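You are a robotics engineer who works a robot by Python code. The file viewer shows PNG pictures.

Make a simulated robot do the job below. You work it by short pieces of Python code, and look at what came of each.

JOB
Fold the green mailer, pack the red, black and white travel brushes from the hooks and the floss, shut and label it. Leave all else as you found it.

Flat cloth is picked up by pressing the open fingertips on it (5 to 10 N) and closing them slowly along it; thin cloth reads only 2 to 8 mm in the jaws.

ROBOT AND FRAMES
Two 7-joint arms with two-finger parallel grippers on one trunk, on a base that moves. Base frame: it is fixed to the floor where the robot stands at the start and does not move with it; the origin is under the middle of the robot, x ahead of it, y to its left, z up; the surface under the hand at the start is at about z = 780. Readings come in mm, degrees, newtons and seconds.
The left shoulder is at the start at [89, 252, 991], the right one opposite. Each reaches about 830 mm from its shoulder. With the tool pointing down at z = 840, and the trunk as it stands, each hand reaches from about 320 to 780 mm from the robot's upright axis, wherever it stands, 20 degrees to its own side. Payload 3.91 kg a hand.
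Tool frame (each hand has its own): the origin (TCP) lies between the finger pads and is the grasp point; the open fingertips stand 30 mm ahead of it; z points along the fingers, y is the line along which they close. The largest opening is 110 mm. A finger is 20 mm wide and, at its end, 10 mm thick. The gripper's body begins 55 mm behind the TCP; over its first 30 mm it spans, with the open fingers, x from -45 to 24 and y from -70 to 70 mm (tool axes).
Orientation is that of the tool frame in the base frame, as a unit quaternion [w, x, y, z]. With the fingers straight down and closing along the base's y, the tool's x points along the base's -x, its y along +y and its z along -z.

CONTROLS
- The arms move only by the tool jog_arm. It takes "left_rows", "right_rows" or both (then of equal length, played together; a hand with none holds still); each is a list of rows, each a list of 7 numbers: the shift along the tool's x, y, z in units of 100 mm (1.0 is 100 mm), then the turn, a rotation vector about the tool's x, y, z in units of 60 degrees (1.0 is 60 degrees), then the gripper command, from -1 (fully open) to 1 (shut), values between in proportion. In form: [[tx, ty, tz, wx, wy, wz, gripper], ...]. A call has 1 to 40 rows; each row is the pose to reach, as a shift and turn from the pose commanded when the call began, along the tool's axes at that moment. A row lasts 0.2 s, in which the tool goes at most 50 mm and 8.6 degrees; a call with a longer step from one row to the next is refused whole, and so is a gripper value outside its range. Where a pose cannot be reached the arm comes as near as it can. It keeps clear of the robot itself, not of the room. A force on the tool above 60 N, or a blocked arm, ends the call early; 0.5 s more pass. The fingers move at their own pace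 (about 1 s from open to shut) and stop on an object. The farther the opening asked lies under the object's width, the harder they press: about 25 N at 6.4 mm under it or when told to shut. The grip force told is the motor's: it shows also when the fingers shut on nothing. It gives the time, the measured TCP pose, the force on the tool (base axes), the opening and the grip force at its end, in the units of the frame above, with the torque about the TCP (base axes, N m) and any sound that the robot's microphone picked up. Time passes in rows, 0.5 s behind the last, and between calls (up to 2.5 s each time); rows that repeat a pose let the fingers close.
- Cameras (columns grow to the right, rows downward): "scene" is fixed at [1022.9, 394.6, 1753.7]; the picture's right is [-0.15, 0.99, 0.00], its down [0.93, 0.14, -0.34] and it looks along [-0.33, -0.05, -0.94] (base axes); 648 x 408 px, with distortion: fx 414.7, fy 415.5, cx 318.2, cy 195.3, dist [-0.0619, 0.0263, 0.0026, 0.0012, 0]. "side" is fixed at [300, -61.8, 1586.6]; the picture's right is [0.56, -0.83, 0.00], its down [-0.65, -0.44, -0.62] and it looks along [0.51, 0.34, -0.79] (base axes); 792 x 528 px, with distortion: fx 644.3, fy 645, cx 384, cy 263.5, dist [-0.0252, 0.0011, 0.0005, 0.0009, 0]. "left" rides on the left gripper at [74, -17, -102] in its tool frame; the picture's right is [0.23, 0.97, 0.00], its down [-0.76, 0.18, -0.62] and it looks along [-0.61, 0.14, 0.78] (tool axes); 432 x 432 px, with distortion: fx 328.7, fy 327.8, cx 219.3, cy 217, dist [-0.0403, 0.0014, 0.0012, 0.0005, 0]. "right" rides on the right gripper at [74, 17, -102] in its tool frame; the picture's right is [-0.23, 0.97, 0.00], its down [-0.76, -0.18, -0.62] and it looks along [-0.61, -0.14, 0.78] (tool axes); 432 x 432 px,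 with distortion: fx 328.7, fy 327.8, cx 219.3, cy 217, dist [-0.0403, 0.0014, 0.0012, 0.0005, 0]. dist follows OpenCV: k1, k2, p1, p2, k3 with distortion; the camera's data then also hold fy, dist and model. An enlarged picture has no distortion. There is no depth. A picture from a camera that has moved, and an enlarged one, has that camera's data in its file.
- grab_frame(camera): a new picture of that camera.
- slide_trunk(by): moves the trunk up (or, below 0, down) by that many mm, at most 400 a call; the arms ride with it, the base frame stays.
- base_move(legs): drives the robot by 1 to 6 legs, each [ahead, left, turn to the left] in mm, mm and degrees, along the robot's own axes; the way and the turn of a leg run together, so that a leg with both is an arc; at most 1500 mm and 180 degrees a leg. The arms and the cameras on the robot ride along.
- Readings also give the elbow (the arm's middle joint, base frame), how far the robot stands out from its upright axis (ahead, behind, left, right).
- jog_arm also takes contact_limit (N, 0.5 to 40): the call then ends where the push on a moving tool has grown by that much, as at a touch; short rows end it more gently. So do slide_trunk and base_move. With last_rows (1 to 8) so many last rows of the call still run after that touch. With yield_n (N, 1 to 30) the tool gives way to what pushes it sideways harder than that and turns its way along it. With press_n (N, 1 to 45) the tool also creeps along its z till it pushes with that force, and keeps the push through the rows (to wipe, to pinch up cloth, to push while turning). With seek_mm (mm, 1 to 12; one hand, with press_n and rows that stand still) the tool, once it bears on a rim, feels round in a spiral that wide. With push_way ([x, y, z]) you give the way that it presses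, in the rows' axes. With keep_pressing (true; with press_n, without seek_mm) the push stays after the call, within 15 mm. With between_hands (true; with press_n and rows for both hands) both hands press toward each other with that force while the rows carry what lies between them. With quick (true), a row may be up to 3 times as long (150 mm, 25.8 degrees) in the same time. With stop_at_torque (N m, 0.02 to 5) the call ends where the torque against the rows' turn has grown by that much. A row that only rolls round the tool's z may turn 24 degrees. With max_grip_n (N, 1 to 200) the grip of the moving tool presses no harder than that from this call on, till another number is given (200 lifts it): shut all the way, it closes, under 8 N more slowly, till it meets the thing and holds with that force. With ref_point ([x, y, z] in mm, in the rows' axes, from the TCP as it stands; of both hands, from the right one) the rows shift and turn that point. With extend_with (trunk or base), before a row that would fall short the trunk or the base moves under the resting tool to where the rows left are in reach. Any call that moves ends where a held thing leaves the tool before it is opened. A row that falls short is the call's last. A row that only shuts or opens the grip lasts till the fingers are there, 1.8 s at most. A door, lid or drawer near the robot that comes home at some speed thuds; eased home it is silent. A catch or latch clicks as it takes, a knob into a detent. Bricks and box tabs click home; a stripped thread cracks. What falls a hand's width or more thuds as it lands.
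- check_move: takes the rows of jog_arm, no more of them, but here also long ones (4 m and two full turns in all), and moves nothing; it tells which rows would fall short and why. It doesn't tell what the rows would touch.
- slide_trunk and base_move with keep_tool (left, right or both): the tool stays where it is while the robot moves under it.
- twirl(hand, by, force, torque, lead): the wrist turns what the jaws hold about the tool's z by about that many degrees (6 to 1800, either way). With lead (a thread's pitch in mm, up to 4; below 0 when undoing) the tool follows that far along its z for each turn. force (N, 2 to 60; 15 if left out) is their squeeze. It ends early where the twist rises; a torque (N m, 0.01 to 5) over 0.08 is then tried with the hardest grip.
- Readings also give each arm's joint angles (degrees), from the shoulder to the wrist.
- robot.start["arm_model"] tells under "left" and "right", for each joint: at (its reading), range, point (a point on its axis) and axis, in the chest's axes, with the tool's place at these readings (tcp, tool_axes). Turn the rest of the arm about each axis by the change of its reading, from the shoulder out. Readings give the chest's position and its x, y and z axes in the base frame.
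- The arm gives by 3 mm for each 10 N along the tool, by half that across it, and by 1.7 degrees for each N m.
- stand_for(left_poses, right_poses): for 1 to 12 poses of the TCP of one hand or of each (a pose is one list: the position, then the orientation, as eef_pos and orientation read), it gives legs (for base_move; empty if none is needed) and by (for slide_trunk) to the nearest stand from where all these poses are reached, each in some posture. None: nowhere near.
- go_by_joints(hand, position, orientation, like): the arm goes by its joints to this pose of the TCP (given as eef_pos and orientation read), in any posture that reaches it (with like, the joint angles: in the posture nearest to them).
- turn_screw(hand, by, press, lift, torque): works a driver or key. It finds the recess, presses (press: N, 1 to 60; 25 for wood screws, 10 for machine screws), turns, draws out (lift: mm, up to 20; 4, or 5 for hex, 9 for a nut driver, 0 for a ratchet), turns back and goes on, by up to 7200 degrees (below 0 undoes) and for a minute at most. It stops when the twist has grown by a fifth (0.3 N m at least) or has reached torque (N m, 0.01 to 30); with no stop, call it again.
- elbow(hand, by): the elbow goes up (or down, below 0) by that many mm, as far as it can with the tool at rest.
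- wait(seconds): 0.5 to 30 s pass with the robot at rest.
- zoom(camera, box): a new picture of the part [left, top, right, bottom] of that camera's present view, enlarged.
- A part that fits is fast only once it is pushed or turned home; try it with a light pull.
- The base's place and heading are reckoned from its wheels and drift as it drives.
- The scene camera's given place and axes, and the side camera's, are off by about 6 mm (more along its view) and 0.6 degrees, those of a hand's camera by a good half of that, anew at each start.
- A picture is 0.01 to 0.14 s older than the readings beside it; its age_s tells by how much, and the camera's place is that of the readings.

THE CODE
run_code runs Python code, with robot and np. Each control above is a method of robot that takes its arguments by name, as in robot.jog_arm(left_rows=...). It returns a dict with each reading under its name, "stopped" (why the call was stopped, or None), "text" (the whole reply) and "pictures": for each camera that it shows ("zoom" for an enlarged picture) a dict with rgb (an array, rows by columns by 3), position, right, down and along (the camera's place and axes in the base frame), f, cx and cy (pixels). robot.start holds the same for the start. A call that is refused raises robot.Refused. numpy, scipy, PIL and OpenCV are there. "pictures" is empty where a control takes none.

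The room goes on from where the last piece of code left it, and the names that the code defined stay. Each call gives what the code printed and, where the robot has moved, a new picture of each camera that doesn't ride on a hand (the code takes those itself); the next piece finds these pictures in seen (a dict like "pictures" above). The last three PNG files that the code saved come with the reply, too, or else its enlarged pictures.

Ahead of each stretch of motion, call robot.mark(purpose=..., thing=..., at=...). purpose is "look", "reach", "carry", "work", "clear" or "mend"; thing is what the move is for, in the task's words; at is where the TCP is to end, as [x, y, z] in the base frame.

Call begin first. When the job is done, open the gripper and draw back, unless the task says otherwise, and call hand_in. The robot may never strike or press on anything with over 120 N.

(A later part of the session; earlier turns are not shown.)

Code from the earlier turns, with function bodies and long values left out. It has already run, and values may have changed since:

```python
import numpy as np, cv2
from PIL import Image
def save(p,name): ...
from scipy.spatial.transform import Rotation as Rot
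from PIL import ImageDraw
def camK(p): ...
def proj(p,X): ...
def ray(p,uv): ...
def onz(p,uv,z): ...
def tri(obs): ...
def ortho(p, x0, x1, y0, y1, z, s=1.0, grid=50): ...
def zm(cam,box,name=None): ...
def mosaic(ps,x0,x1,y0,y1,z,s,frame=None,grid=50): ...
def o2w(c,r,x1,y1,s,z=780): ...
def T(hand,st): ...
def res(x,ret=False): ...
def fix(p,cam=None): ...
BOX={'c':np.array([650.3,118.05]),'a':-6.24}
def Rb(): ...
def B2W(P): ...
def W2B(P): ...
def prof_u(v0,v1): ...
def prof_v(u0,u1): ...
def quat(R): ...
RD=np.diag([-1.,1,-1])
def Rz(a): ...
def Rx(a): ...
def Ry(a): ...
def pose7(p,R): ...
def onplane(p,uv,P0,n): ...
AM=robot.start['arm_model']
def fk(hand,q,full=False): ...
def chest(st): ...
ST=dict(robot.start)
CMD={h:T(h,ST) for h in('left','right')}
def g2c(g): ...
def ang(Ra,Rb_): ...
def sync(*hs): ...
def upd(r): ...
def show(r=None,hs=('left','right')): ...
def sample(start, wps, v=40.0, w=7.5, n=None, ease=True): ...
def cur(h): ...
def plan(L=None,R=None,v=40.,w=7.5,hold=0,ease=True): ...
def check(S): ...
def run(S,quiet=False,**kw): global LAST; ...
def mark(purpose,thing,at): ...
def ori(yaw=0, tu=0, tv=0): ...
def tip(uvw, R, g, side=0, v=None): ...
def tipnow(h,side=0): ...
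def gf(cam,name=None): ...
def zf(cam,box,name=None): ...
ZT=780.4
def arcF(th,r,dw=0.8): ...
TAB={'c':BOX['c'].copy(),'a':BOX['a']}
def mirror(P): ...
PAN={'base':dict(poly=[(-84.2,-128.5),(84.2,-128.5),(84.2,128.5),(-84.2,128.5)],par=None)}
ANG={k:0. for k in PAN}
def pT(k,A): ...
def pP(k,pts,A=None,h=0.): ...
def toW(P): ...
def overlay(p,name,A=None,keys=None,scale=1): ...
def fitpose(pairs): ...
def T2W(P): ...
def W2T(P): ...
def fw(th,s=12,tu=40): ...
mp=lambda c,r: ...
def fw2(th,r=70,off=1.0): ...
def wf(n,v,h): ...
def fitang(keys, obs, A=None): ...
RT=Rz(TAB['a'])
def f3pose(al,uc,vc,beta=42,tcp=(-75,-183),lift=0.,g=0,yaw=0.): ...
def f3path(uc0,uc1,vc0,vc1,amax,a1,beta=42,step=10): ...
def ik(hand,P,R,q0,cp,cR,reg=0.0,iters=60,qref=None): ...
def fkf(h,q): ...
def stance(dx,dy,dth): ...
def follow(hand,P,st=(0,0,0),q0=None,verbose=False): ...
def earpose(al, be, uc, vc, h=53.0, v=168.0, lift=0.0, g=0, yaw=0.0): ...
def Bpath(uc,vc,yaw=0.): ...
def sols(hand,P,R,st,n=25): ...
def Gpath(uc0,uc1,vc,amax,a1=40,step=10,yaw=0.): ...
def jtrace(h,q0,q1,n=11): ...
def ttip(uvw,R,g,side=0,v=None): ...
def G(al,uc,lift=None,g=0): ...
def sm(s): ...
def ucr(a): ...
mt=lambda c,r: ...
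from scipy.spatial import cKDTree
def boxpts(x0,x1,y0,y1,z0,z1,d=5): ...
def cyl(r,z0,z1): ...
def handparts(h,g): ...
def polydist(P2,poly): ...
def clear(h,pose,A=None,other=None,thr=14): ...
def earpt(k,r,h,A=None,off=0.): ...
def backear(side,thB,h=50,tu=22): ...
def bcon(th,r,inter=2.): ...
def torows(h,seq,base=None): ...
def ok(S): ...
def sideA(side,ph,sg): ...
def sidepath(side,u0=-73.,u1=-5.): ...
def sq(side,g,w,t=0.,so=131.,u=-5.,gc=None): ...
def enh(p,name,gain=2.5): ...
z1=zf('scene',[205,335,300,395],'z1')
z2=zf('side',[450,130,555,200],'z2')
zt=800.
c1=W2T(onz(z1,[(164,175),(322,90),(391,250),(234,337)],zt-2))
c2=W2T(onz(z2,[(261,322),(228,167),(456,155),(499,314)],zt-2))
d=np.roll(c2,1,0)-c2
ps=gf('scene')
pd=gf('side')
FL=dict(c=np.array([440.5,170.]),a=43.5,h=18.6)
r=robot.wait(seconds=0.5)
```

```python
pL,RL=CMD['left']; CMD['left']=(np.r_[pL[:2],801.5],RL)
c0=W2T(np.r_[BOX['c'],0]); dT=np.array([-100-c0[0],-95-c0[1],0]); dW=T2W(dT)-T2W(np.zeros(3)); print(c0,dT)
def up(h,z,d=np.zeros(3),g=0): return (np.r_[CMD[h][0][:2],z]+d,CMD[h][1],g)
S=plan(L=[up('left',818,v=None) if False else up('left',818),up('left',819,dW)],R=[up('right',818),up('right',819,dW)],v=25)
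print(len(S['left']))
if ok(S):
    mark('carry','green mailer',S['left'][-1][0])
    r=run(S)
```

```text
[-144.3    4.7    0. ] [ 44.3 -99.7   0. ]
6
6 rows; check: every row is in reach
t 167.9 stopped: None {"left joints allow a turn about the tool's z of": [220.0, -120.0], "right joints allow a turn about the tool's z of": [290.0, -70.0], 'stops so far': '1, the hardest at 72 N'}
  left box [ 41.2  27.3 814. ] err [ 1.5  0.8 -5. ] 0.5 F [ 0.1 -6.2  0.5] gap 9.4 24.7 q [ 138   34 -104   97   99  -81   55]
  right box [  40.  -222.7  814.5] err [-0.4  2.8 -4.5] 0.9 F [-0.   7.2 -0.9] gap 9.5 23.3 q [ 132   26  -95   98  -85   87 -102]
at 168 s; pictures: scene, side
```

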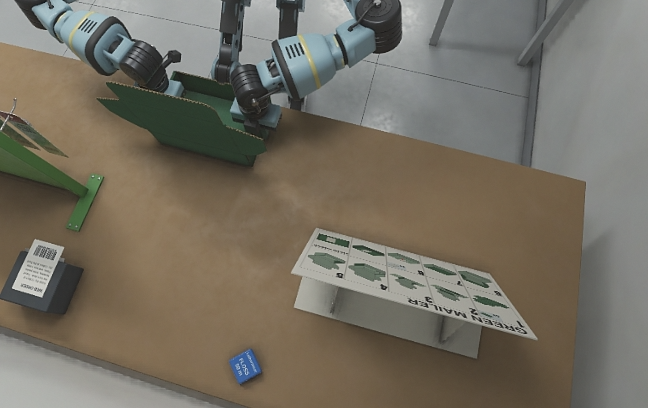

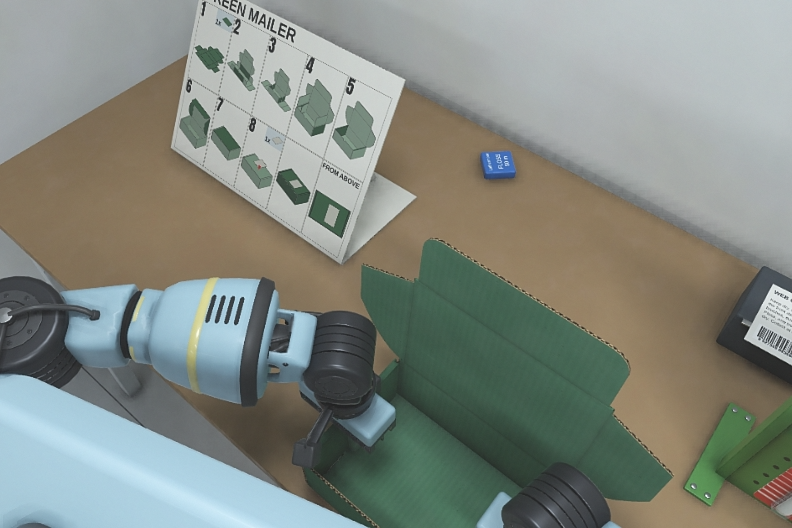

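```python
BOX['c']=B2W([43.9,-98.3,0])[:2]
for k,v_ in dict(oL=90,sL=90,iL=90,F=89,B=89,eFL=90,eBL=90).items(): ANG[k]=v_
sync()
def tori(head=0,tilt=0,roll=0):
    # table frame: tool tilted from straight down toward heading; roll about tool z
    return RT@Rz(head)@Ry(-tilt)@RD@Rz(roll)
def tp(u,v,z,R,g,vel=None): 
    o=(T2W([u,v,z]),R,g); return o+(vel,) if vel else o
def rel(h,d,g,vel=None):
    o=(CMD[h][0]+np.array(d,float),CMD[h][1],g); return o+(vel,) if vel else o
print(RT, W2T(np.r_[BOX['c'],0]))
L=[rel('left',[0,0,-1],26,1.0),rel('left',[0,0,50],34,25),rel('left',[0,0,100],36,30),tp(-135,130,945,tori(0,8),40),tp(-150,230,950,tori(0,20),40)]
R=[rel('right',[0,0,-1],26,1.0),rel('right',[0,0,50],34,25),rel('right',[0,0,100],36,30),tp(-125,-300,965,tori(-6,25),55),tp(-105,-450,1010,tori(-15,60),75)]
def seq(h,W,v=40.,w=7.5): return sample(cur(h),W,v,w,ease=True)
```

```text
[[ 1.   0.1  0. ]
 [-0.1  1.  -0. ]
 [-0.   0.   1. ]] [-100.8  -93.8    0. ]
at 168 s; pictures: none, as the robot has not moved
```

```python
S=plan(L=L,R=R,v=40)
for h in S:
    for i,s in enumerate(S[h]):
        c=clear(h,s,thr=6)
        print(h,i,np.round(W2T(s[0])),round(s[2]),c)
if ok(S):
    mark('clear','green mailer',S['right'][-1][0])
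    r=run(S)
    pr=gf('right','r'); pl=gf('left','l')
```

```text
left 0 [-103.   32.  813.] 12 ['body-oL:3', 'body-sL:2', 'body-iL:2', 'f+-base:3', 'f+-eFL:5', 'f+-eBL:5', 'f+-oL:2', 'f+-sL:3', 'f+-table:3', 'f--base:1', 'f--eFL:5', 'f--eBL:5', 'f--sL:2', 'f--iL:1', 'f--table:3']
left 1 [-103.   32.  813.] 25 ['body-oL:3', 'body-sL:2', 'body-iL:2', 'f+-table:2', 'f--base:1', 'f--table:3']
left 2 [-103.   32.  820.] 28 []
left 3 [-103.   32.  838.] 31 []
left 4 [-103.   32.  861.] 34 []
left 5 [-103.   32.  885.] 35 []
left 6 [-103.   32.  909.] 36 []
left 7 [-106.   39.  923.] 37 []
left 8 [-117.   68.  934.] 38 []
left 9 [-129.  104.  942.] 39 []
left 10 [-136.  134.  945.] 40 []
left 11 [-140.  160.  947.] 40 []
left 12 [-144.  184.  949.] 40 []
left 13 [-147.  207.  950.] 40 []
left 14 [-150.  230.  950.] 40 []
right 0 [-105. -218.  814.] 16 ['body-oR:2', 'body-sR:2', 'body-iR:3', 'f+-base:1', 'f+-sR:4', 'f+-iR:4', 'f+-table:3', 'f--base:3', 'f--eFR:6', 'f--eBR:6', 'f--oR:3', 'f--sR:3', 'f--table:3']
right 1 [-105. -218.  816.] 27 ['body-oR:4', 'body-sR:4', 'body-iR:5', 'f+-base:3', 'f+-table:5', 'f--table:5']
right 2 [-105. -218.  835.] 30 []
right 3 [-105. -218.  863.] 34 []
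right 4 [-105. -218.  892.] 35 []
right 5 [-105. -219.  918.] 37 []
right 6 [-111. -233.  936.] 43 []
right 7 [-121. -262.  950.] 48 []
right 8 [-125. -293.  962.] 54 []
right 9 [-123. -319.  973.] 58 []
right 10 [-120. -346.  983.] 62 []
right 11 [-117. -372.  992.] 65 []
right 12 [-113. -398.  999.] 69 []
right 13 [-109. -424. 1005.] 72 []
right 14 [-105. -450. 1010.] 75 []
15 rows; check: every row is in reach
t 172.5 stopped: None {"left joints allow a turn about the tool's z of": [200.0, -130.0], "right joints allow a turn about the tool's z of": [280.0, -80.0], 'stops so far': '1, the hardest at 72 N'}
  left box [-48.8 324.1 951.7] err [1.8 0.5 1.7] 0.4 F [-0.2  0.4 -0.4] gap 39.7 0.2 q [151  69 -96 111  93 -87  36]
  right box [  -4.7 -359.3 1011.9] err [-2.1 -3.1  1.9] 0.5 F [-0.1  0.5 -0.4] gap 75.5 0.1 q [ 152   67  -92  140 -127   98  -93]
at 173 s; pictures: scene, side, r.png, l.png
```

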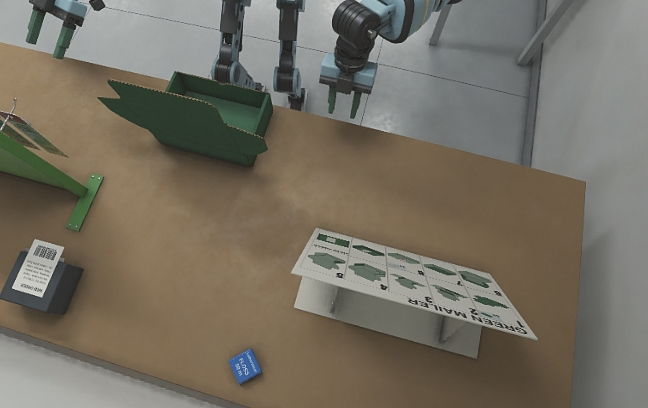

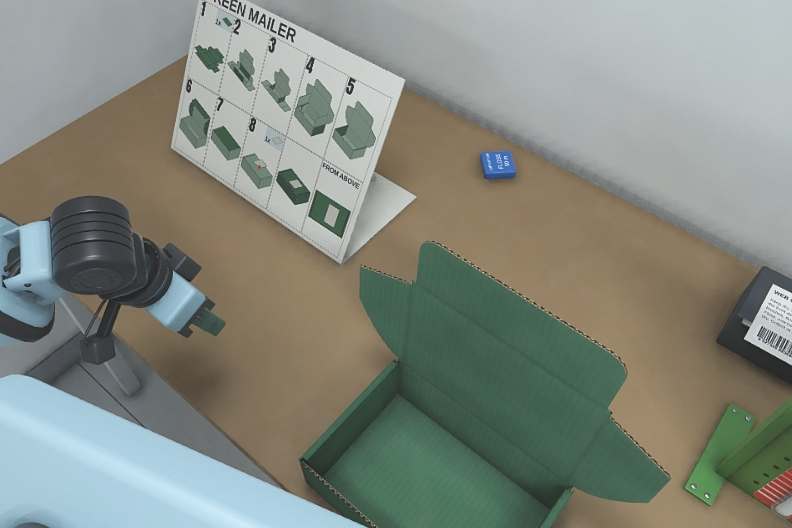

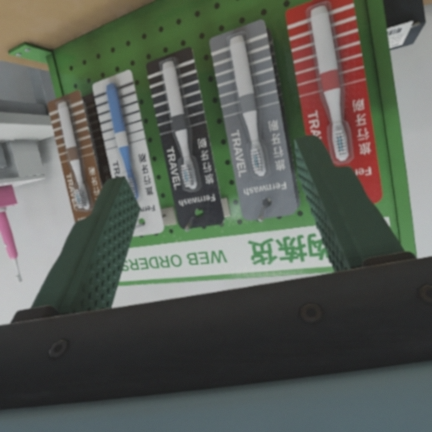

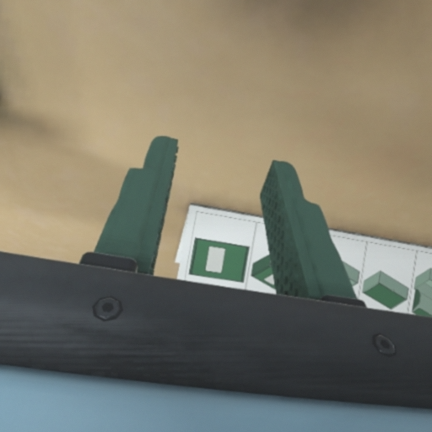

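```python
zr=zf('right',[30,0,400,290]); prA=pr; zrA=zr
Image.fromarray(zr['rgb']).rotate(180).resize((zr['rgb'].shape[1]*2,zr['rgb'].shape[0]*2),Image.BICUBIC).save('zr.png')
def front(ps,u,v0,v1,z0,z1,s,grid=20):
    vs=np.arange(v1,v0,-1/s); zs=np.arange(z1,z0,-1/s); Zz,V=np.meshgrid(zs,vs,indexing='ij')
    P=T2W(np.stack([np.full_like(V,u),V,Zz],-1))
    out=np.zeros(V.shape+(3,),np.uint8); best=np.full(V.shape,-1.)
    for p in ps:
        uv=proj(p,P).astype(np.float32); h,w=p['rgb'].shape[:2]
        m=np.minimum(np.minimum(uv[...,0],w-1-uv[...,0]),np.minimum(uv[...,1],h-1-uv[...,1]))
        im=cv2.remap(p['rgb'],uv[...,0],uv[...,1],cv2.INTER_CUBIC); k=(m>best)&(m>=0); out[k]=im[k]; best[k]=m[k]
    im=Image.fromarray(out); d=ImageDraw.Draw(im)
    for z in np.arange(np.ceil(z0/grid)*grid,z1,grid):
        r_=(z1-z)*s; d.text((2,r_-5),str(int(z)),fill=(255,255,0))
        for v in np.arange(np.ceil(v0/grid)*grid,v1,grid):
            c=(v1-v)*s; d.line([(c-1,r_),(c+1,r_)],fill=(255,255,0)); d.line([(c,r_-1),(c,r_+1)],fill=(255,255,0))
    for v in np.arange(np.ceil(v0/grid)*grid,v1,grid): d.text(((v1-v)*s-12,2),str(int(v)),fill=(255,255,0))
    return im
ZS=[zf('right',[x,y,x+150,y+150]) for x in (30,150,270) for y in (0,125)]
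front(ZS,112,-800,-330,820,1140,2.6).save('front.png')
print(W2T(pr['position']))
```

```text
[-224.3 -399.6  996.7]
at 173 s; pictures: zr.png, front.png
```

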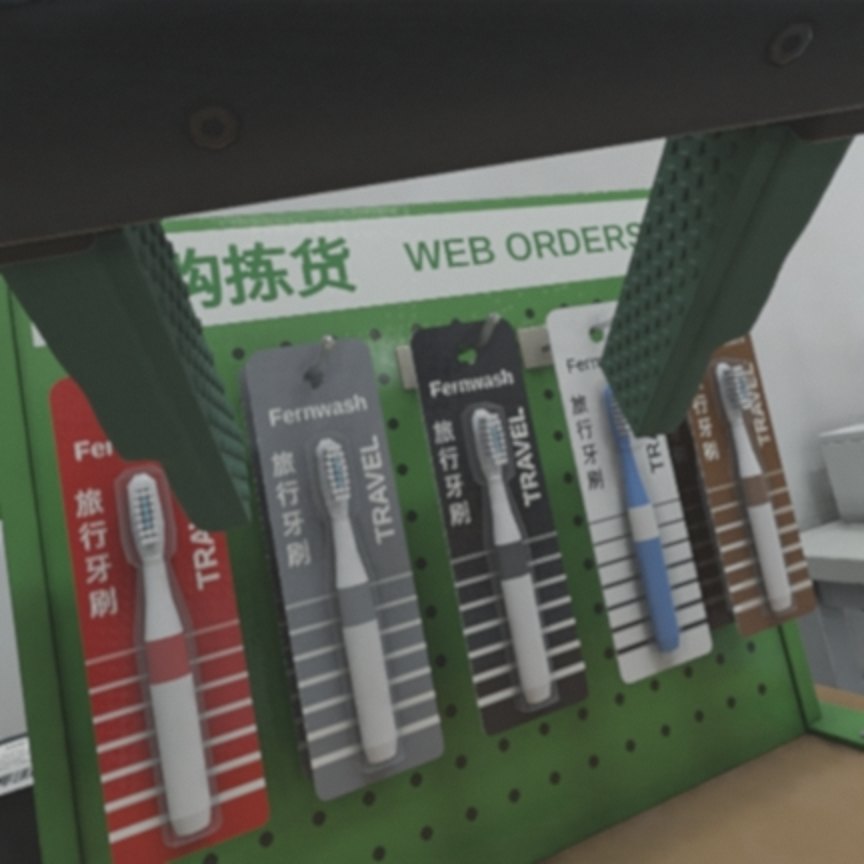

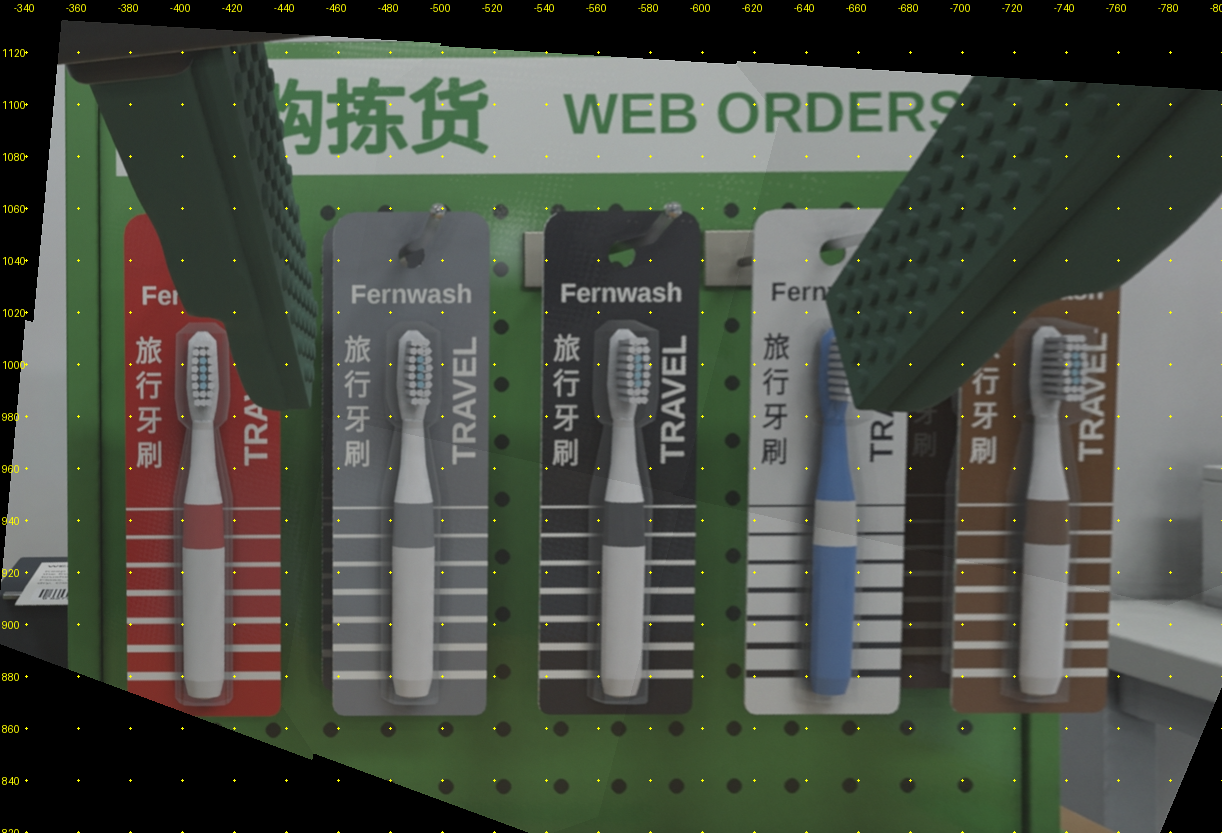

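```python
zs=zf('side',[280,225,690,528],'zs'); zc=zf('scene',[80,55,290,185],'zc')
ANG['lid']=0; overlay(zs,'o1',keys=['base','F','B','lid','tuck','dL','dR','sL','sR']); overlay(zc,'o2',keys=['F','B','lid','tuck','dL','dR','sL','sR'],scale=1)
z3=zf('scene',[0,85,110,175],'z3')
```

```text
at 173 s; pictures: o1.png, o2.png, z3.png
```

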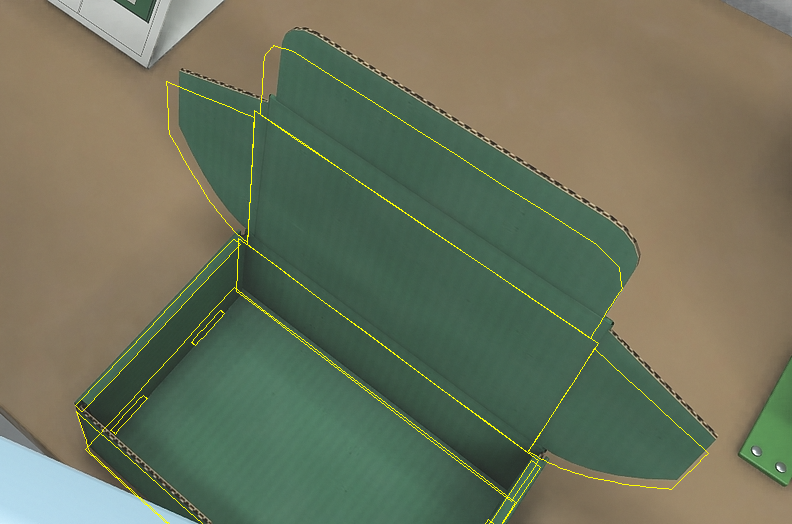

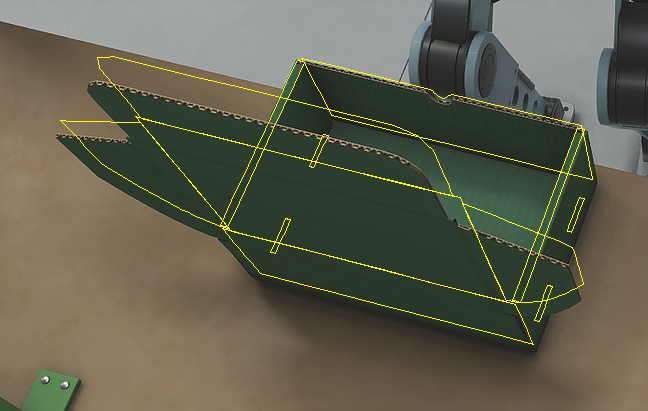

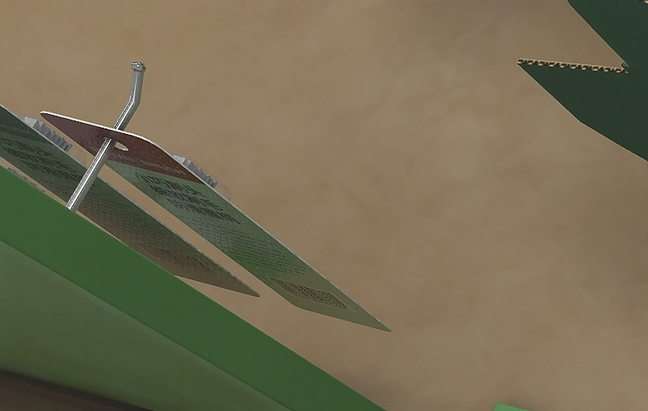

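```python
def fr(v,z,u=112): return proj(prA,T2W(np.array([[u,v,z]])))[0]
for nm,a,b in [('bot -v',fr(-438,865),(296,309)),('top +v',fr(-378,1059),(146,137))]:
    X,e=tri([(prA,a),(z3,b)]); print(nm,W2T(X),e)
def onv(p,uv,v):
    t,d=ray(p,uv); t=W2T(t); d=d[0]@RT; return t+d*(v-t[1])/d[1]
def onu(p,uv,u):
    t,d=ray(p,uv); t=W2T(t); d=d[0]@RT; return t+d*(u-t[0])/d[0]
def onzT(p,uv,z): return W2T(onz(p,uv,z))[0]
print('bottom +v',onzT(z3,(392,332),865),'2nd card',onzT(z3,(261,297),865),'top -v',onzT(z3,(39,111),1059))
for px in [(138,66),(135,101),(118,129),(110,144),(72,208)]: print(px,onzT(z3,px,1046),onzT(z3,px,1054))
print('bristle tips',onzT(z3,(186,156),1008),onzT(z3,(216,180),985))
fitpose([((-84.2,128.5),onz(zs,(77,406),ZT+84)[0]),((-84.2,-128.5),onz(zc,(298,58),ZT+84)[0]),((-84.2,128.5),onz(zc,(587,127),ZT+84)[0]),((84.2,128.5),onz(zc,(537,351),ZT)[0]),((84.2,-128.5),onz(zc,(260,279),ZT)[0]),((84.2,128.5),onz(zs,(238,234),ZT+84)[0])])
fitang(['lid','tuck','dL','dR'],[(zs,(180,70),'dL',(300,191.5)),(zs,(717,438),'dR',(300,-191.5)),(zc,(56,136),'dR',(300,-191.5)),(zs,(271,96),'lid',(333,117.5)),(zs,(611,322),'lid',(333,-117.5)),(zs,(290,30),'tuck',(404,107)),(zs,(636,240),'tuck',(404,-107))])
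print(W2T(np.r_[BOX['c'],0]),BOX['a']-TAB['a'])
```

```text
bot -v [ 112.9 -437.9  864.5] [0.21980568090136102, 0.21980568090160663]
top +v [ 104.7 -378.5 1057.6] [2.6729453901500012e-05, 2.6729453889427543e-05]
bottom +v [ 111.6 -380.5  865. ] 2nd card [ 111.5 -459.1  865. ] top -v [ 105.8 -429.7 1059. ]
(138, 66) [  68.7 -412.1 1046. ] [  71.7 -403.9 1054. ]
(135, 101) [  85.4 -404.2 1046. ] [  88.3 -396.1 1054. ]
(118, 129) [ 100.3 -404.3 1046. ] [ 103.1 -396.2 1054. ]
(110, 144) [ 108.1 -403.9 1046. ] [ 110.8 -395.8 1054. ]
(72, 208) [ 141.3 -403.8 1046. ] [ 143.6 -395.7 1054. ]
bristle tips [  91.9 -404.4 1008. ] [  92.2 -406.   985. ]
fit [542.2  36.5] -6.314351693645719 res [1.8 2.7 2.4 2.  2.9 1.7]
{'lid': np.float64(-4.4), 'tuck': np.float64(3.1), 'dL': np.float64(-0.7), 'dR': np.float64(0.7)} rms 0.7
[-98.6 -92.8   0. ] -0.0743516936457187
at 173 s; pictures: none, as the robot has not moved
```

```python
HV=dict(red=-408.,grey=-487.5,black=-566.5,white=-646.,brown=-725.)
def cardpts():
    a,b=np.meshgrid(np.linspace(-97,97,21),np.linspace(-30,30,7)); return np.c_[a.ravel(),b.ravel(),np.zeros(a.size)]
def rackpts(skip=()):
    P=[]
    for n,v in HV.items():
        P.append(np.c_[np.linspace(70,160,19),np.full(19,v),np.r_[np.linspace(1052,1044,4),np.full(15,1044)]])
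        if n not in skip:
            c=cardpts(); P.append(np.c_[109+c[:,0]*0.033,v+c[:,1],962-c[:,0]])
    a,b=np.meshgrid(np.linspace(-790,-350,45),np.linspace(780,1150,38)); P.append(np.c_[np.full(a.size,158.),a.ravel(),b.ravel()])
    return T2W(np.concatenate(P))
def clr(h,pose,held=None,skip=(),thr=14,A=None,other=None):
    out=clear(h,pose,A=A,thr=thr,other=other); p,R,g=pose[:3]; tr=cKDTree(rackpts(skip))
    for n,pts in handparts(h,g).items():
        d=tr.query(p+pts@R.T)[0].min()
        if d<thr: out.append(f'{n}-rack:{d:.0f}')
    if held is not None:
        W=p+held@R.T; d=tr.query(W)[0].min()
        if d<thr: out.append(f'held-rack:{d:.0f}')
        Bx=W2B(W)-[0,0,ZT]
        for k in PAN:
            Rk,tk=pT(k,A or ANG); Lc=(Bx-tk)@Rk; m=np.abs(Lc[:,2])<thr+2
            if m.any():
                d=np.hypot(polydist(Lc[m,:2],PAN[k]['poly']),Lc[m,2]).min()-1
                if d<thr: out.append(f'held-{k}:{d:.0f}')
    return out
RG=tori(0,90); ZG=958.; HELD=cardpts()+[-(962-ZG),0,23]
sync('right')
Wp=[tp(-40,-425,985,tori(-6,76),70),tp(35,HV['red'],ZG,RG,70)]
S=plan(R=Wp,v=35)
for s in S['right']: print(np.round(W2T(s[0])),clr('right',s))
ok(S)
def placepose(u,v,w,lean,g,vel=None):
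    # card centre at box (u,v,w)
    R=ori(-90,tu=lean); o=(B2W([u,v,w+ZT])-R@np.array([-(962-ZG),0,23.]),R,g); return o+(vel,) if vel else o
def carry(v0,u,lean,g=0):
    return [tp(40,v0,ZG+14,RG,g,22),tp(-35,v0*0.7+0.3*-380,ZG+25,Rot.from_matrix(RG).__mul__(Rot.from_rotvec(0.18*Rot.from_matrix(RG.T@ori(-90)).as_rotvec())).as_matrix(),g),
            (T2W([-105,-290,985]),(Rot.from_matrix(RG)*Rot.from_rotvec(0.62*Rot.from_matrix(RG.T@ori(-90,tu=lean)).as_rotvec())).as_matrix(),g),
            placepose(min(u,0)-8,-25,135,lean,g),placepose(u-0.45*lean*1.2,0,70,lean,g,30)]
C=sample(tp(60,-408,ZG+5,RG,0),carry(-408,40,22)+[placepose(40,0,24,22,0,15)],40,7.5)
e,Q,PT=follow('right',S['right']+[tp(86,-408,ZG,RG,60)]+C)
for s,e_,q,pt in zip(C,e[-len(C):],Q[-len(C):],PT[-len(C):]): print(np.round(W2T(s[0])),round(e_),np.round(q).astype(int),np.round(W2T(pt[3])),clr('right',(s[0],s[1],60),HELD,('red',)))
```

```text
[ -89. -444. 1004.] []
[ -68. -434.  996.] []
[ -41. -425.  985.] []
[ -13. -418.  975.] []
[  12. -412.  966.] []
[  35. -408.  958.] []
6 rows; check: right hand would fall short: row 4, 5, 6 (row 4: joint 5 at its end (1 is at the shoulder); short by 8.0 mm and 2.0 degrees; another posture of the arm reaches the last pose; with extend_with the robot looks for a place from which the rows are in reach)
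[  46. -408.  970.] 54 [ 168   35 -145  116 -162   71  -55] [-274. -581. 1162.] ['held-rack:1']
[  28. -408.  975.] 51 [ 168   35 -145  119 -162   76  -51] [-274. -580. 1162.] []
[   6. -406.  978.] 48 [ 168   35 -145  124 -162   82  -47] [-274. -581. 1162.] []
[ -17. -404.  981.] 0 [ 163   51 -129  131 -161   81  -63] [-301. -652. 1113.] []
[ -35. -400.  983.] 0 [ 160   52 -121  133 -154   87  -63] [-297. -651. 1106.] []
[ -48. -392.  984.] 0 [ 157   51 -115  134 -148   92  -60] [-289. -646. 1101.] []
[ -62. -380.  984.] 0 [ 155   49 -109  134 -141   97  -56] [-280. -636. 1100.] []
[ -75. -365.  984.] 0 [ 154   46 -104  133 -134  101  -50] [-269. -622. 1101.] []
[ -87. -346.  985.] 0 [ 152   42 -100  132 -127  104  -43] [-257. -604. 1105.] []
[ -97. -324.  985.] 0 [ 152   38  -97  129 -120  106  -36] [-246. -583. 1109.] []
[-104. -300.  985.] 0 [ 151   34  -94  126 -114  106  -29] [-237. -562. 1113.] []
[-107. -273.  984.] 0 [ 151   30  -92  121 -109  106  -23] [-228. -539. 1116.] []
[-110. -236.  979.] 0 [ 150   25  -91  115 -104  104  -17] [-219. -508. 1117.] []
[-113. -196.  971.] 0 [ 148   19  -90  109 -100  102  -11] [-211. -475. 1115.] []
[-115. -158.  960.] 0 [147  14 -89 103 -98 100  -6] [-205. -447. 1108.] []
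[-116. -129.  948.] 0 [144  11 -88  98 -96  97  -1] [-201. -427. 1098.] []
[-115. -112.  934.] 0 [142  10 -88  96 -96  94   2] [-198. -419. 1087.] []
[-103. -101.  913.] 0 [141   8 -90  93 -97  92   1] [-195. -408. 1076.] []
[-87. -92. 888.] 0 [ 138    6  -92   89 -100   89    0] [-193. -398. 1062.] []
[-78. -89. 869.] 0 [ 137    5  -94   88 -101   87   -1] [-191. -394. 1052.] []
[-74. -88. 855.] 0 [ 136    5  -95   87 -102   86   -1] [-190. -393. 1045.] ['f+-B:11']
[-70. -88. 843.] 0 [ 135    5  -96   86 -103   85   -1] [-189. -392. 1039.] ['f+-B:8']
[-68. -88. 833.] 0 [ 134    5  -97   86 -104   84   -1] [-189. -392. 1033.] ['f+-B:5', 'f--base:8', 'f--table:10']
[-67. -89. 826.] 0 [ 133    5  -97   86 -105   83   -1] [-188. -392. 1029.] ['body-lid:13', 'f+-B:4', 'f--base:1', 'f--table:3', 'held-base:11']
at 173 s; pictures: scene, side
```

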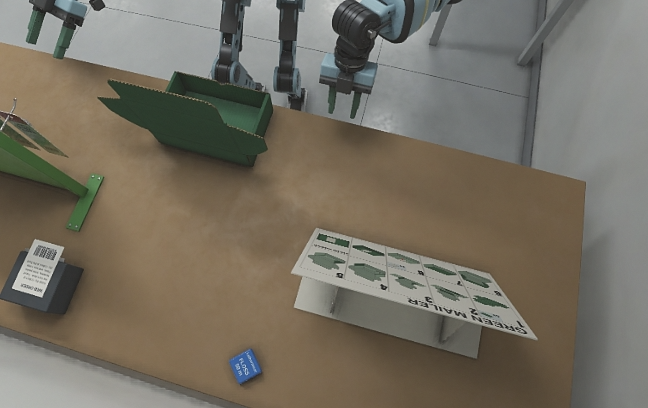

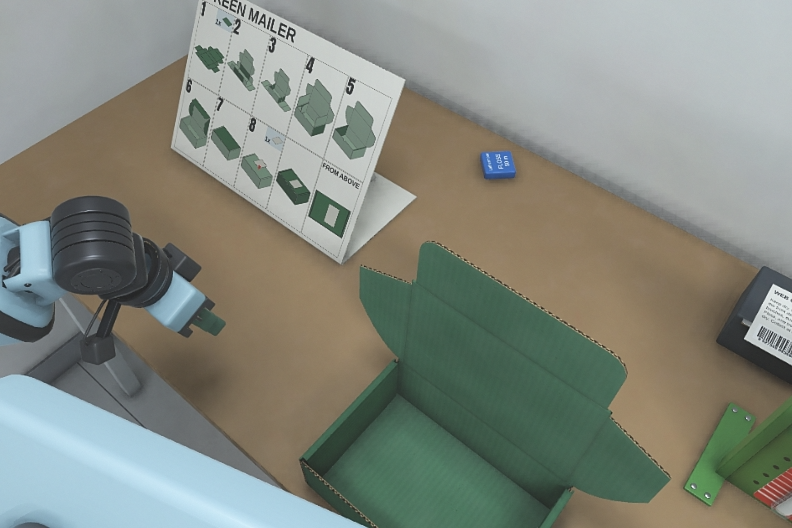

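```python
def stT(ub,vb,psi):
    o=np.r_[ST['robot x, y, heading'][:2],0]; n=T2W([ub,vb,0]); return (n[0]-o[0],n[1]-o[1],psi+TAB['a']-ST['robot x, y, heading'][2])
def panelpts(A=None,step=12):
    P=[]
    for k in PAN:
        poly=np.array(PAN[k]['poly'],float); a,b=np.meshgrid(np.arange(poly[:,0].min(),poly[:,0].max()+step,step),np.arange(poly[:,1].min(),poly[:,1].max()+step,step))
        q=np.c_[a.ravel(),b.ravel()]; q=np.r_[q[polydist(q,poly)<=0.01],poly]; P.append(toW(pP(k,q,A or ANG)))
    return np.concatenate(P)
s_,t_=np.meshgrid(np.linspace(0,1,25),np.linspace(0,1,40))
STAND=T2W(np.c_[99+154*s_.ravel(),236+400*t_.ravel(),780+265*s_.ravel()])
def armclr(pts,trees):
    out={}
    for n,tr in trees.items():
        d=1e9
        for a,b,r_ in((pts[1],pts[3],60),(pts[3],pts[5],55)):
            d=min(d,tr.query(np.linspace(a,b,12))[0].min()-r_)
        out[n]=round(d)
    return out
TREES=dict(box=cKDTree(panelpts()),stand=cKDTree(STAND),rack=cKDTree(rackpts()))
lim=np.array(AM['right']['range'])
def marg(Q): return np.minimum(Q-lim[:,0],lim[:,1]-Q).min(0)
def flosspose(tilt,g,back=0,up=0,vel=None):
    R=tori(FL['a'],tilt); c=T2W([*FL['c'],ZT+FL['h']/2+2]); o=(c-R@np.array([0,0,20.+back])+[0,0,up],R,g); return o+(vel,) if vel else o
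for ub,vb,psi in [(-483,-4,-30),(-470,-30,-25),(-450,-40,-20),(-440,-60,-15),(-420,-60,-10),(-480,-60,-30)]:
    st=stT(ub,vb,psi); print('stance',ub,vb,psi)
    q=ST['right_joint angles']
    for n in('red','black','white'):
        v0=HV[n]; P=[tp(-40,v0*.5-220,985,tori(0,76),70),tp(35,v0,ZG,RG,70),tp(86,v0,ZG,RG,70)]+sample(tp(60,v0,ZG+5,RG,0),carry(v0,0,0)+[placepose(0,0,24,0,0,15)],40,7.5)
        e,Q,PT=follow('right',P,st,q0=q); print('  ',n,round(e.max()),np.round(Q[2]).astype(int),np.round(marg(Q)).astype(int))
    for tilt in(45,55):
        e,Q,PT=follow('left',[tp(150,90,950,tori(-10,35),70),flosspose(tilt,70,40,40),flosspose(tilt,70)],st)
        print('   floss',tilt,round(e.max()),np.round(Q[-1]).astype(int),'elbow',np.round(W2T(PT[-1][3])),armclr(PT[-1],TREES),clr('left',flosspose(tilt,70)))
```

```text
stance -483 -4 -30
   red 2 [  84   19  -37  102 -162   40 -155] [27 17 53 12  2  3 17]
   black 0 [ 112   43  -74   82 -156    9 -126] [27 17 50 15  3  4 44]
   white 0 [ 125   43  -95   65 -142   -9 -127] [27 17 47 15 19  6 42]
   floss 45 0 [ 125   39 -102   39   54  -72   84] elbow [ 53. 192. 981.] {'box': 30, 'stand': 45, 'rack': 398} ['f+-table:-3', 'f--table:-3']
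   floss 55 0 [ 124   40 -104   46   43  -73   94] elbow [ 52. 200. 974.] {'box': 38, 'stand': 45, 'rack': 376} ['cam-table:-9', 'f+-table:-3', 'f--table:-3']
stance -470 -30 -25
   red 39 [  72   12  -21  112 -162   50 -170] [24 19 53  5  2  3  2]
   black 0 [ 100   51  -59   95 -155   17 -131] [24 19 51  6  5  3 41]
   white 0 [ 116   55  -80   81 -154    1 -122] [24 19 49  7  4  4 46]
   floss 45 0 [ 125   35 -102   38   54  -71   83] elbow [ 50. 185. 980.] {'box': 24, 'stand': 50, 'rack': 398} ['f+-table:-3', 'f--table:-3']
   floss 55 0 [ 124   36 -104   46   43  -73   93] elbow [ 49. 194. 973.] {'box': 32, 'stand': 49, 'rack': 376} ['cam-table:-9', 'f+-table:-3', 'f--table:-3']
stance -450 -40 -20
   red 35 [  66   15  -14  122 -162   55 -170] [17 23 53  2  2 10  2]
   black 22 [  86   60  -44  106 -156   22 -132] [17 23 51  2  3 11 40]
   white 16 [ 105   67  -68   93 -153    5 -125] [17 23 50  2  4 10 44]
   floss 45 0 [ 125   30 -102   40   54  -72   84] elbow [ 53. 191. 981.] {'box': 29, 'stand': 45, 'rack': 398} ['f+-table:-3', 'f--table:-3']
   floss 55 0 [ 124   31 -104   47   43  -73   94] elbow [ 52. 200. 974.] {'box': 37, 'stand': 46, 'rack': 376} ['cam-table:-9', 'f+-table:-3', 'f--table:-3']
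stance -440 -60 -15
   red 72 [  61   17   -9  129 -162   59 -170] [13 25 53  2  2  2  2]
   black 59 [  69   64  -26  115 -157   26 -132] [13 25 53  2  2  7 40]
   white 314 [  80   74  -40  102 -149   10 -132] [13  2 49  2  4 12 40]
   floss 45 0 [ 125   23 -102   34   55  -70   81] elbow [ 45. 173. 978.] {'box': 16, 'stand': 57, 'rack': 398} ['f+-table:-3', 'f--table:-3']
   floss 55 0 [ 124   25 -104   42   43  -71   92] elbow [ 44. 186. 971.] {'box': 26, 'stand': 55, 'rack': 376} ['cam-table:-9', 'f+-table:-3', 'f--table:-3']
stance -420 -60 -10
   red 119 [  54   18    0  138 -162   63 -170] [ 2 30 19  2  2  2  2]
   black 96 [ 168   91 -132  121 -162   19 -108] [ 2 30 15  2  2  2 42]
   white 111 [ 168   83 -145   96 -162  -12 -105] [ 2 30  2  2  2  2 34]
   floss 45 0 [ 125   16 -103   32   55  -70   81] elbow [ 46. 175. 978.] {'box': 19, 'stand': 56, 'rack': 398} ['f+-table:-3', 'f--table:-3']
   floss 55 0 [ 124   18 -105   41   44  -72   92] elbow [ 45. 188. 971.] {'box': 29, 'stand': 53, 'rack': 376} ['cam-table:-9', 'f+-table:-3', 'f--table:-3']
stance -480 -60 -30
   red 116 [  77    5  -28  105 -162   47 -170] [23  8 53 11  2 10  2]
   black 0 [ 102   39  -61   91 -158   20 -133] [24  8 52 12  3  3 39]
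   white 0 [ 115   44  -78   79 -154    4 -125] [24  8 51 13  5  4 44]
   floss 45 0 [ 126   47 -102   45   53  -70   83] elbow [ 50. 182. 984.] {'box': 13, 'stand': 52, 'rack': 398} ['f+-table:-3', 'f--table:-3']
   floss 55 0 [ 124   49 -104   52   42  -72   93] elbow [ 48. 190. 977.] {'box': 20, 'stand': 52, 'rack': 376} ['cam-table:-9', 'f+-table:-3', 'f--table:-3']
at 173 s; pictures: none, as the robot has not moved
```

```python
def placepose(u,v,w,lean,g,vel=None,yaw=90):
    R=ori(yaw,tu=lean); o=(B2W([u,v,w+ZT])-R@np.array([-(962-ZG),0,23.]),R,g); return o+(vel,) if vel else o
def mixR(Ra,Rb_,f): return (Rot.from_matrix(Ra)*Rot.from_rotvec(f*Rot.from_matrix(Ra.T@Rb_).as_rotvec())).as_matrix()
def carry(v0,u,lean,g=0):
    R1=ori(90,tu=lean)
    return [tp(35,v0,ZG+14,RG,g,22),tp(-35,v0*0.8+0.2*-380,ZG+25,mixR(RG,R1,0.15),g),
            tp(-110,-300+0.15*(v0+408),990,mixR(RG,R1,0.6),g),
            placepose(min(u,0)-8,-25,135,lean,g),placepose(u-0.45*lean*1.2,0,70,lean,g,30)]
q=np.array(ST['right_joint angles']); qB=q+[0,0,0,0,180,0,180]; qB[5]*=-1; print(q,qB)
for n in('red','black','white'):
    v0=HV[n]; P=[tp(-40,v0*.5-220,985,tori(0,76),70),tp(35,v0,ZG,RG,70),tp(86,v0,ZG,RG,70)]+sample(tp(60,v0,ZG+5,RG,0),carry(v0,0,0)+[placepose(0,0,24,0,0,15)],40,7.5)
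    e,Q,PT=follow('right',P,q0=qB); print('  ',n,round(e.max()),np.round(Q[2]).astype(int),np.round(Q[-1]).astype(int),np.round(marg(Q)).astype(int),np.abs(np.diff(Q[3:],axis=0)).max(0).round())
    print('     ',[c for c in [clr('right',(s[0],s[1],60),HELD,(n,)) for s in P[4:]] if c])
```

```text
[ 152.    66.7  -91.8  140.1 -127.4   98.2  -92.7] [152.   66.7 -91.8 140.1  52.6 -98.2  87.3]
   red 0 [128  55 -99 110  -5 -61  98] [133   5 -95  78  97 -87 -11] [24 28 47  7 60 18 74] [2. 8. 2. 8. 9. 4. 8.]
      []
   black 0 [129  74 -99 105  -9 -37 101] [132   5 -94  78  97 -88 -11] [28 28 47 10 61 17 71] [ 2.  8.  3.  8. 11.  6. 12.]
      []
   white 0 [ 133   80 -103   97  -15  -24  107] [132   5 -93  78  96 -89 -11] [29 28 42 11 62 16 65] [ 2.  9.  5.  8. 16.  8. 19.]
      []
at 173 s; pictures: none, as the robot has not moved
```

```python
cp,cR=chest(ST)
G0=tp(-35,-412,965,tori(0,86),70)
q1,e,pts=ik('right',G0[0],G0[1],[135,62,-98,128,10,-80,95],cp,cR); print(q1,e)
jtrace('right',q,q1,11)
for s in np.linspace(0,1,11):
    qq=q*(1-s)+q1*s; p,R_,pts,_=fkf('right',qq); print(round(s,1),clr('right',(cp+cR@p,cR@R_,75),thr=90))
```

```text
[132.1  66.3 -99.7 136.4   1.6 -75.9  93.8] 0.003972122562947379
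0.0 tcp [-108. -452.  231.] z [ 0.8 -0.2 -0.5] x [-0.5  0.1 -0.9] wrist [-267. -409.  325.] elbow [-343. -705.  280.]
0.1 tcp [-122. -390.  185.] z [ 0.7  0.1 -0.7] x [-0.6  0.5 -0.6] wrist [-261. -409.  314.] elbow [-341. -704.  275.]
0.2 tcp [-153. -330.  162.] z [ 0.5  0.4 -0.7] x [-0.7  0.7 -0.1] wrist [-254. -409.  302.] elbow [-338. -704.  270.]
0.3 tcp [-188. -279.  166.] z [ 0.3  0.7 -0.7] x [-0.6  0.7  0.4] wrist [-248. -409.  290.] elbow [-336. -704.  264.]
0.4 tcp [-210. -242.  193.] z [ 0.2  0.9 -0.4] x [-0.2  0.5  0.9] wrist [-243. -409.  277.] elbow [-334. -703.  258.]
0.5 tcp [-209. -224.  233.] z [ 0.2  1.  -0.2] x [0.3 0.1 0.9] wrist [-239. -409.  265.] elbow [-332. -703.  253.]
0.6 tcp [-183. -228.  270.] z [0.3 1.  0.1] x [ 0.7 -0.3  0.6] wrist [-235. -410.  252.] elbow [-331. -703.  247.]
0.7 tcp [-137. -252.  288.] z [0.5 0.8 0.3] x [ 0.8 -0.5  0.1] wrist [-231. -410.  239.] elbow [-329. -703.  241.]
0.8 tcp [ -87. -295.  278.] z [0.7 0.6 0.3] x [ 0.7 -0.6 -0.5] wrist [-228. -411.  225.] elbow [-328. -702.  235.]
0.9 tcp [ -48. -350.  240.] z [0.9 0.3 0.1] x [ 0.3 -0.3 -0.9] wrist [-226. -411.  212.] elbow [-327. -702.  229.]
1.0 tcp [ -35. -412.  185.] z [ 1.  -0.  -0.1] x [-0.1  0.  -1. ] wrist [-224. -412.  198.] elbow [-327. -702.  223.]
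0.0 []
0.1 []
0.2 []
0.3 ['f+-oR:87', 'f+-sR:87', 'f+-iR:89', 'f--F:65', 'f--eFR:67', 'f--oR:63', 'f--sR:64', 'f--iR:69']
0.4 []
0.5 []
0.6 []
0.7 []
0.8 ['f+-lid:80', 'f+-tuck:84', 'f+-dR:67']
0.9 ['f+-dR:32', 'f--rack:81']
1.0 ['cam-table:89', 'f+-dR:78']
at 173 s; pictures: none, as the robot has not moved
```

```python
G0=tp(-15,-646,962,tori(0,90),70)
q1,e,pts=ik('right',G0[0],G0[1],[135,85,-103,115,-5,-35,105],cp,cR); print(q1,e)
jtrace('right',q,q1,11)
for s in np.linspace(0,1,11):
    qq=q*(1-s)+q1*s; p,R_,pts,_=fkf('right',qq); print(round(s,1),clr('right',(cp+cR@p,cR@R_,75),thr=110))
Image.fromarray(zf('right',[0,0,130,330])['rgb']).rotate(180).save('a.png')
```

```text
[ 134.3   96.7 -102.9  117.8  -10.3  -27.8   98.2] 0.0025489768392007823
0.0 tcp [-108. -452.  231.] z [ 0.8 -0.2 -0.5] x [-0.5  0.1 -0.9] wrist [-267. -409.  325.] elbow [-343. -705.  280.]
0.1 tcp [-111. -432.  187.] z [ 0.7 -0.  -0.7] x [-0.6  0.5 -0.6] wrist [-251. -427.  316.] elbow [-354. -714.  269.]
0.2 tcp [-122. -409.  159.] z [ 0.6  0.2 -0.8] x [-0.5  0.8 -0.2] wrist [-236. -447.  306.] elbow [-366. -723.  258.]
0.3 tcp [-133. -386.  148.] z [ 0.5  0.4 -0.8] x [-0.3  0.9  0.3] wrist [-223. -468.  294.] elbow [-379. -730.  248.]
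0.4 tcp [-136. -370.  156.] z [ 0.4  0.6 -0.7] x [0.1 0.7 0.7] wrist [-212. -491.  281.] elbow [-393. -737.  239.]
0.5 tcp [-126. -367.  176.] z [ 0.4  0.8 -0.5] x [0.5 0.3 0.8] wrist [-204. -515.  266.] elbow [-408. -743.  231.]
0.6 tcp [-104. -383.  200.] z [ 0.5  0.8 -0.3] x [ 0.8 -0.2  0.6] wrist [-198. -540.  250.] elbow [-423. -749.  223.]
0.7 tcp [ -73. -421.  219.] z [ 0.6  0.8 -0.1] x [ 0.8 -0.6  0.1] wrist [-195. -566.  234.] elbow [-439. -753.  217.]
0.8 tcp [ -41. -481.  224.] z [0.8 0.6 0. ] x [ 0.5 -0.7 -0.4] wrist [-195. -592.  217.] elbow [-456. -757.  211.]
0.9 tcp [ -19. -559.  212.] z [0.9 0.3 0.1] x [ 0.2 -0.5 -0.8] wrist [-198. -619.  199.] elbow [-473. -760.  207.]
1.0 tcp [ -15. -646.  182.] z [ 1.  0. -0.] x [-0. -0. -1.] wrist [-205. -646.  182.] elbow [-490. -761.  204.]
0.0 []
0.1 []
0.2 ['f--table:105']
0.3 ['f+-dR:105', 'f--table:96']
0.4 ['f+-dR:103']
0.5 ['f+-dR:105']
0.6 []
0.7 []
0.8 ['f--rack:71']
0.9 ['cam-table:97', 'f+-rack:102', 'f--rack:59']
1.0 ['cam-table:80', 'f+-rack:94', 'f--rack:94']
at 173 s; pictures: a.png
```

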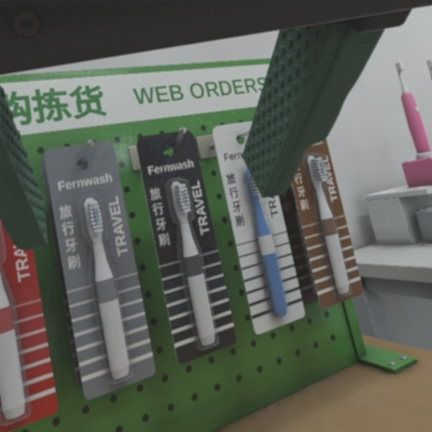

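```python
G0=tp(-25,-646,962,tori(0,90),75)
q1,e,pts=ik('right',G0[0],G0[1],[135,95,-103,119,-8,-30,98],cp,cR); print(q1,e)
mark('reach','white travel brush',G0[0])
r=robot.go_by_joints(hand='right',position=[float(x) for x in G0[0]],orientation=[float(x) for x in quat(G0[1])],like=[float(x) for x in q1]); upd(r)
CMD['right']=(G0[0],G0[1]); show(r,('right',)); print(W2T(np.array(ST['right_elbow'])))
prB=gf('right'); ZS=[zf('right',[x,y,x+160,y+160]) for x in (0,136,272) for y in (0,136)]
front(ZS,109,-780,-500,860,1090,3.6,grid=10).save('front.png'); Image.fromarray(prB['rgb']).rotate(180).save('r.png')
```

```text
[ 133.6   98.4 -102.2  119.6  -10.2  -27.9   97.8] 0.0027321557116925695
t 177.4 stopped: None {'stops so far': '1, the hardest at 72 N'}
  right box [  74.6 -552.8  962.7] err [0.2 0.2 0.7] 0.2 F [-0.1 -1.  -1.3] gap 75.5 0.0 q [126  98 -95 120 -12 -28 100]
[-496.9 -763.3  989.7]
at 177 s; pictures: scene, side, front.png, r.png
```

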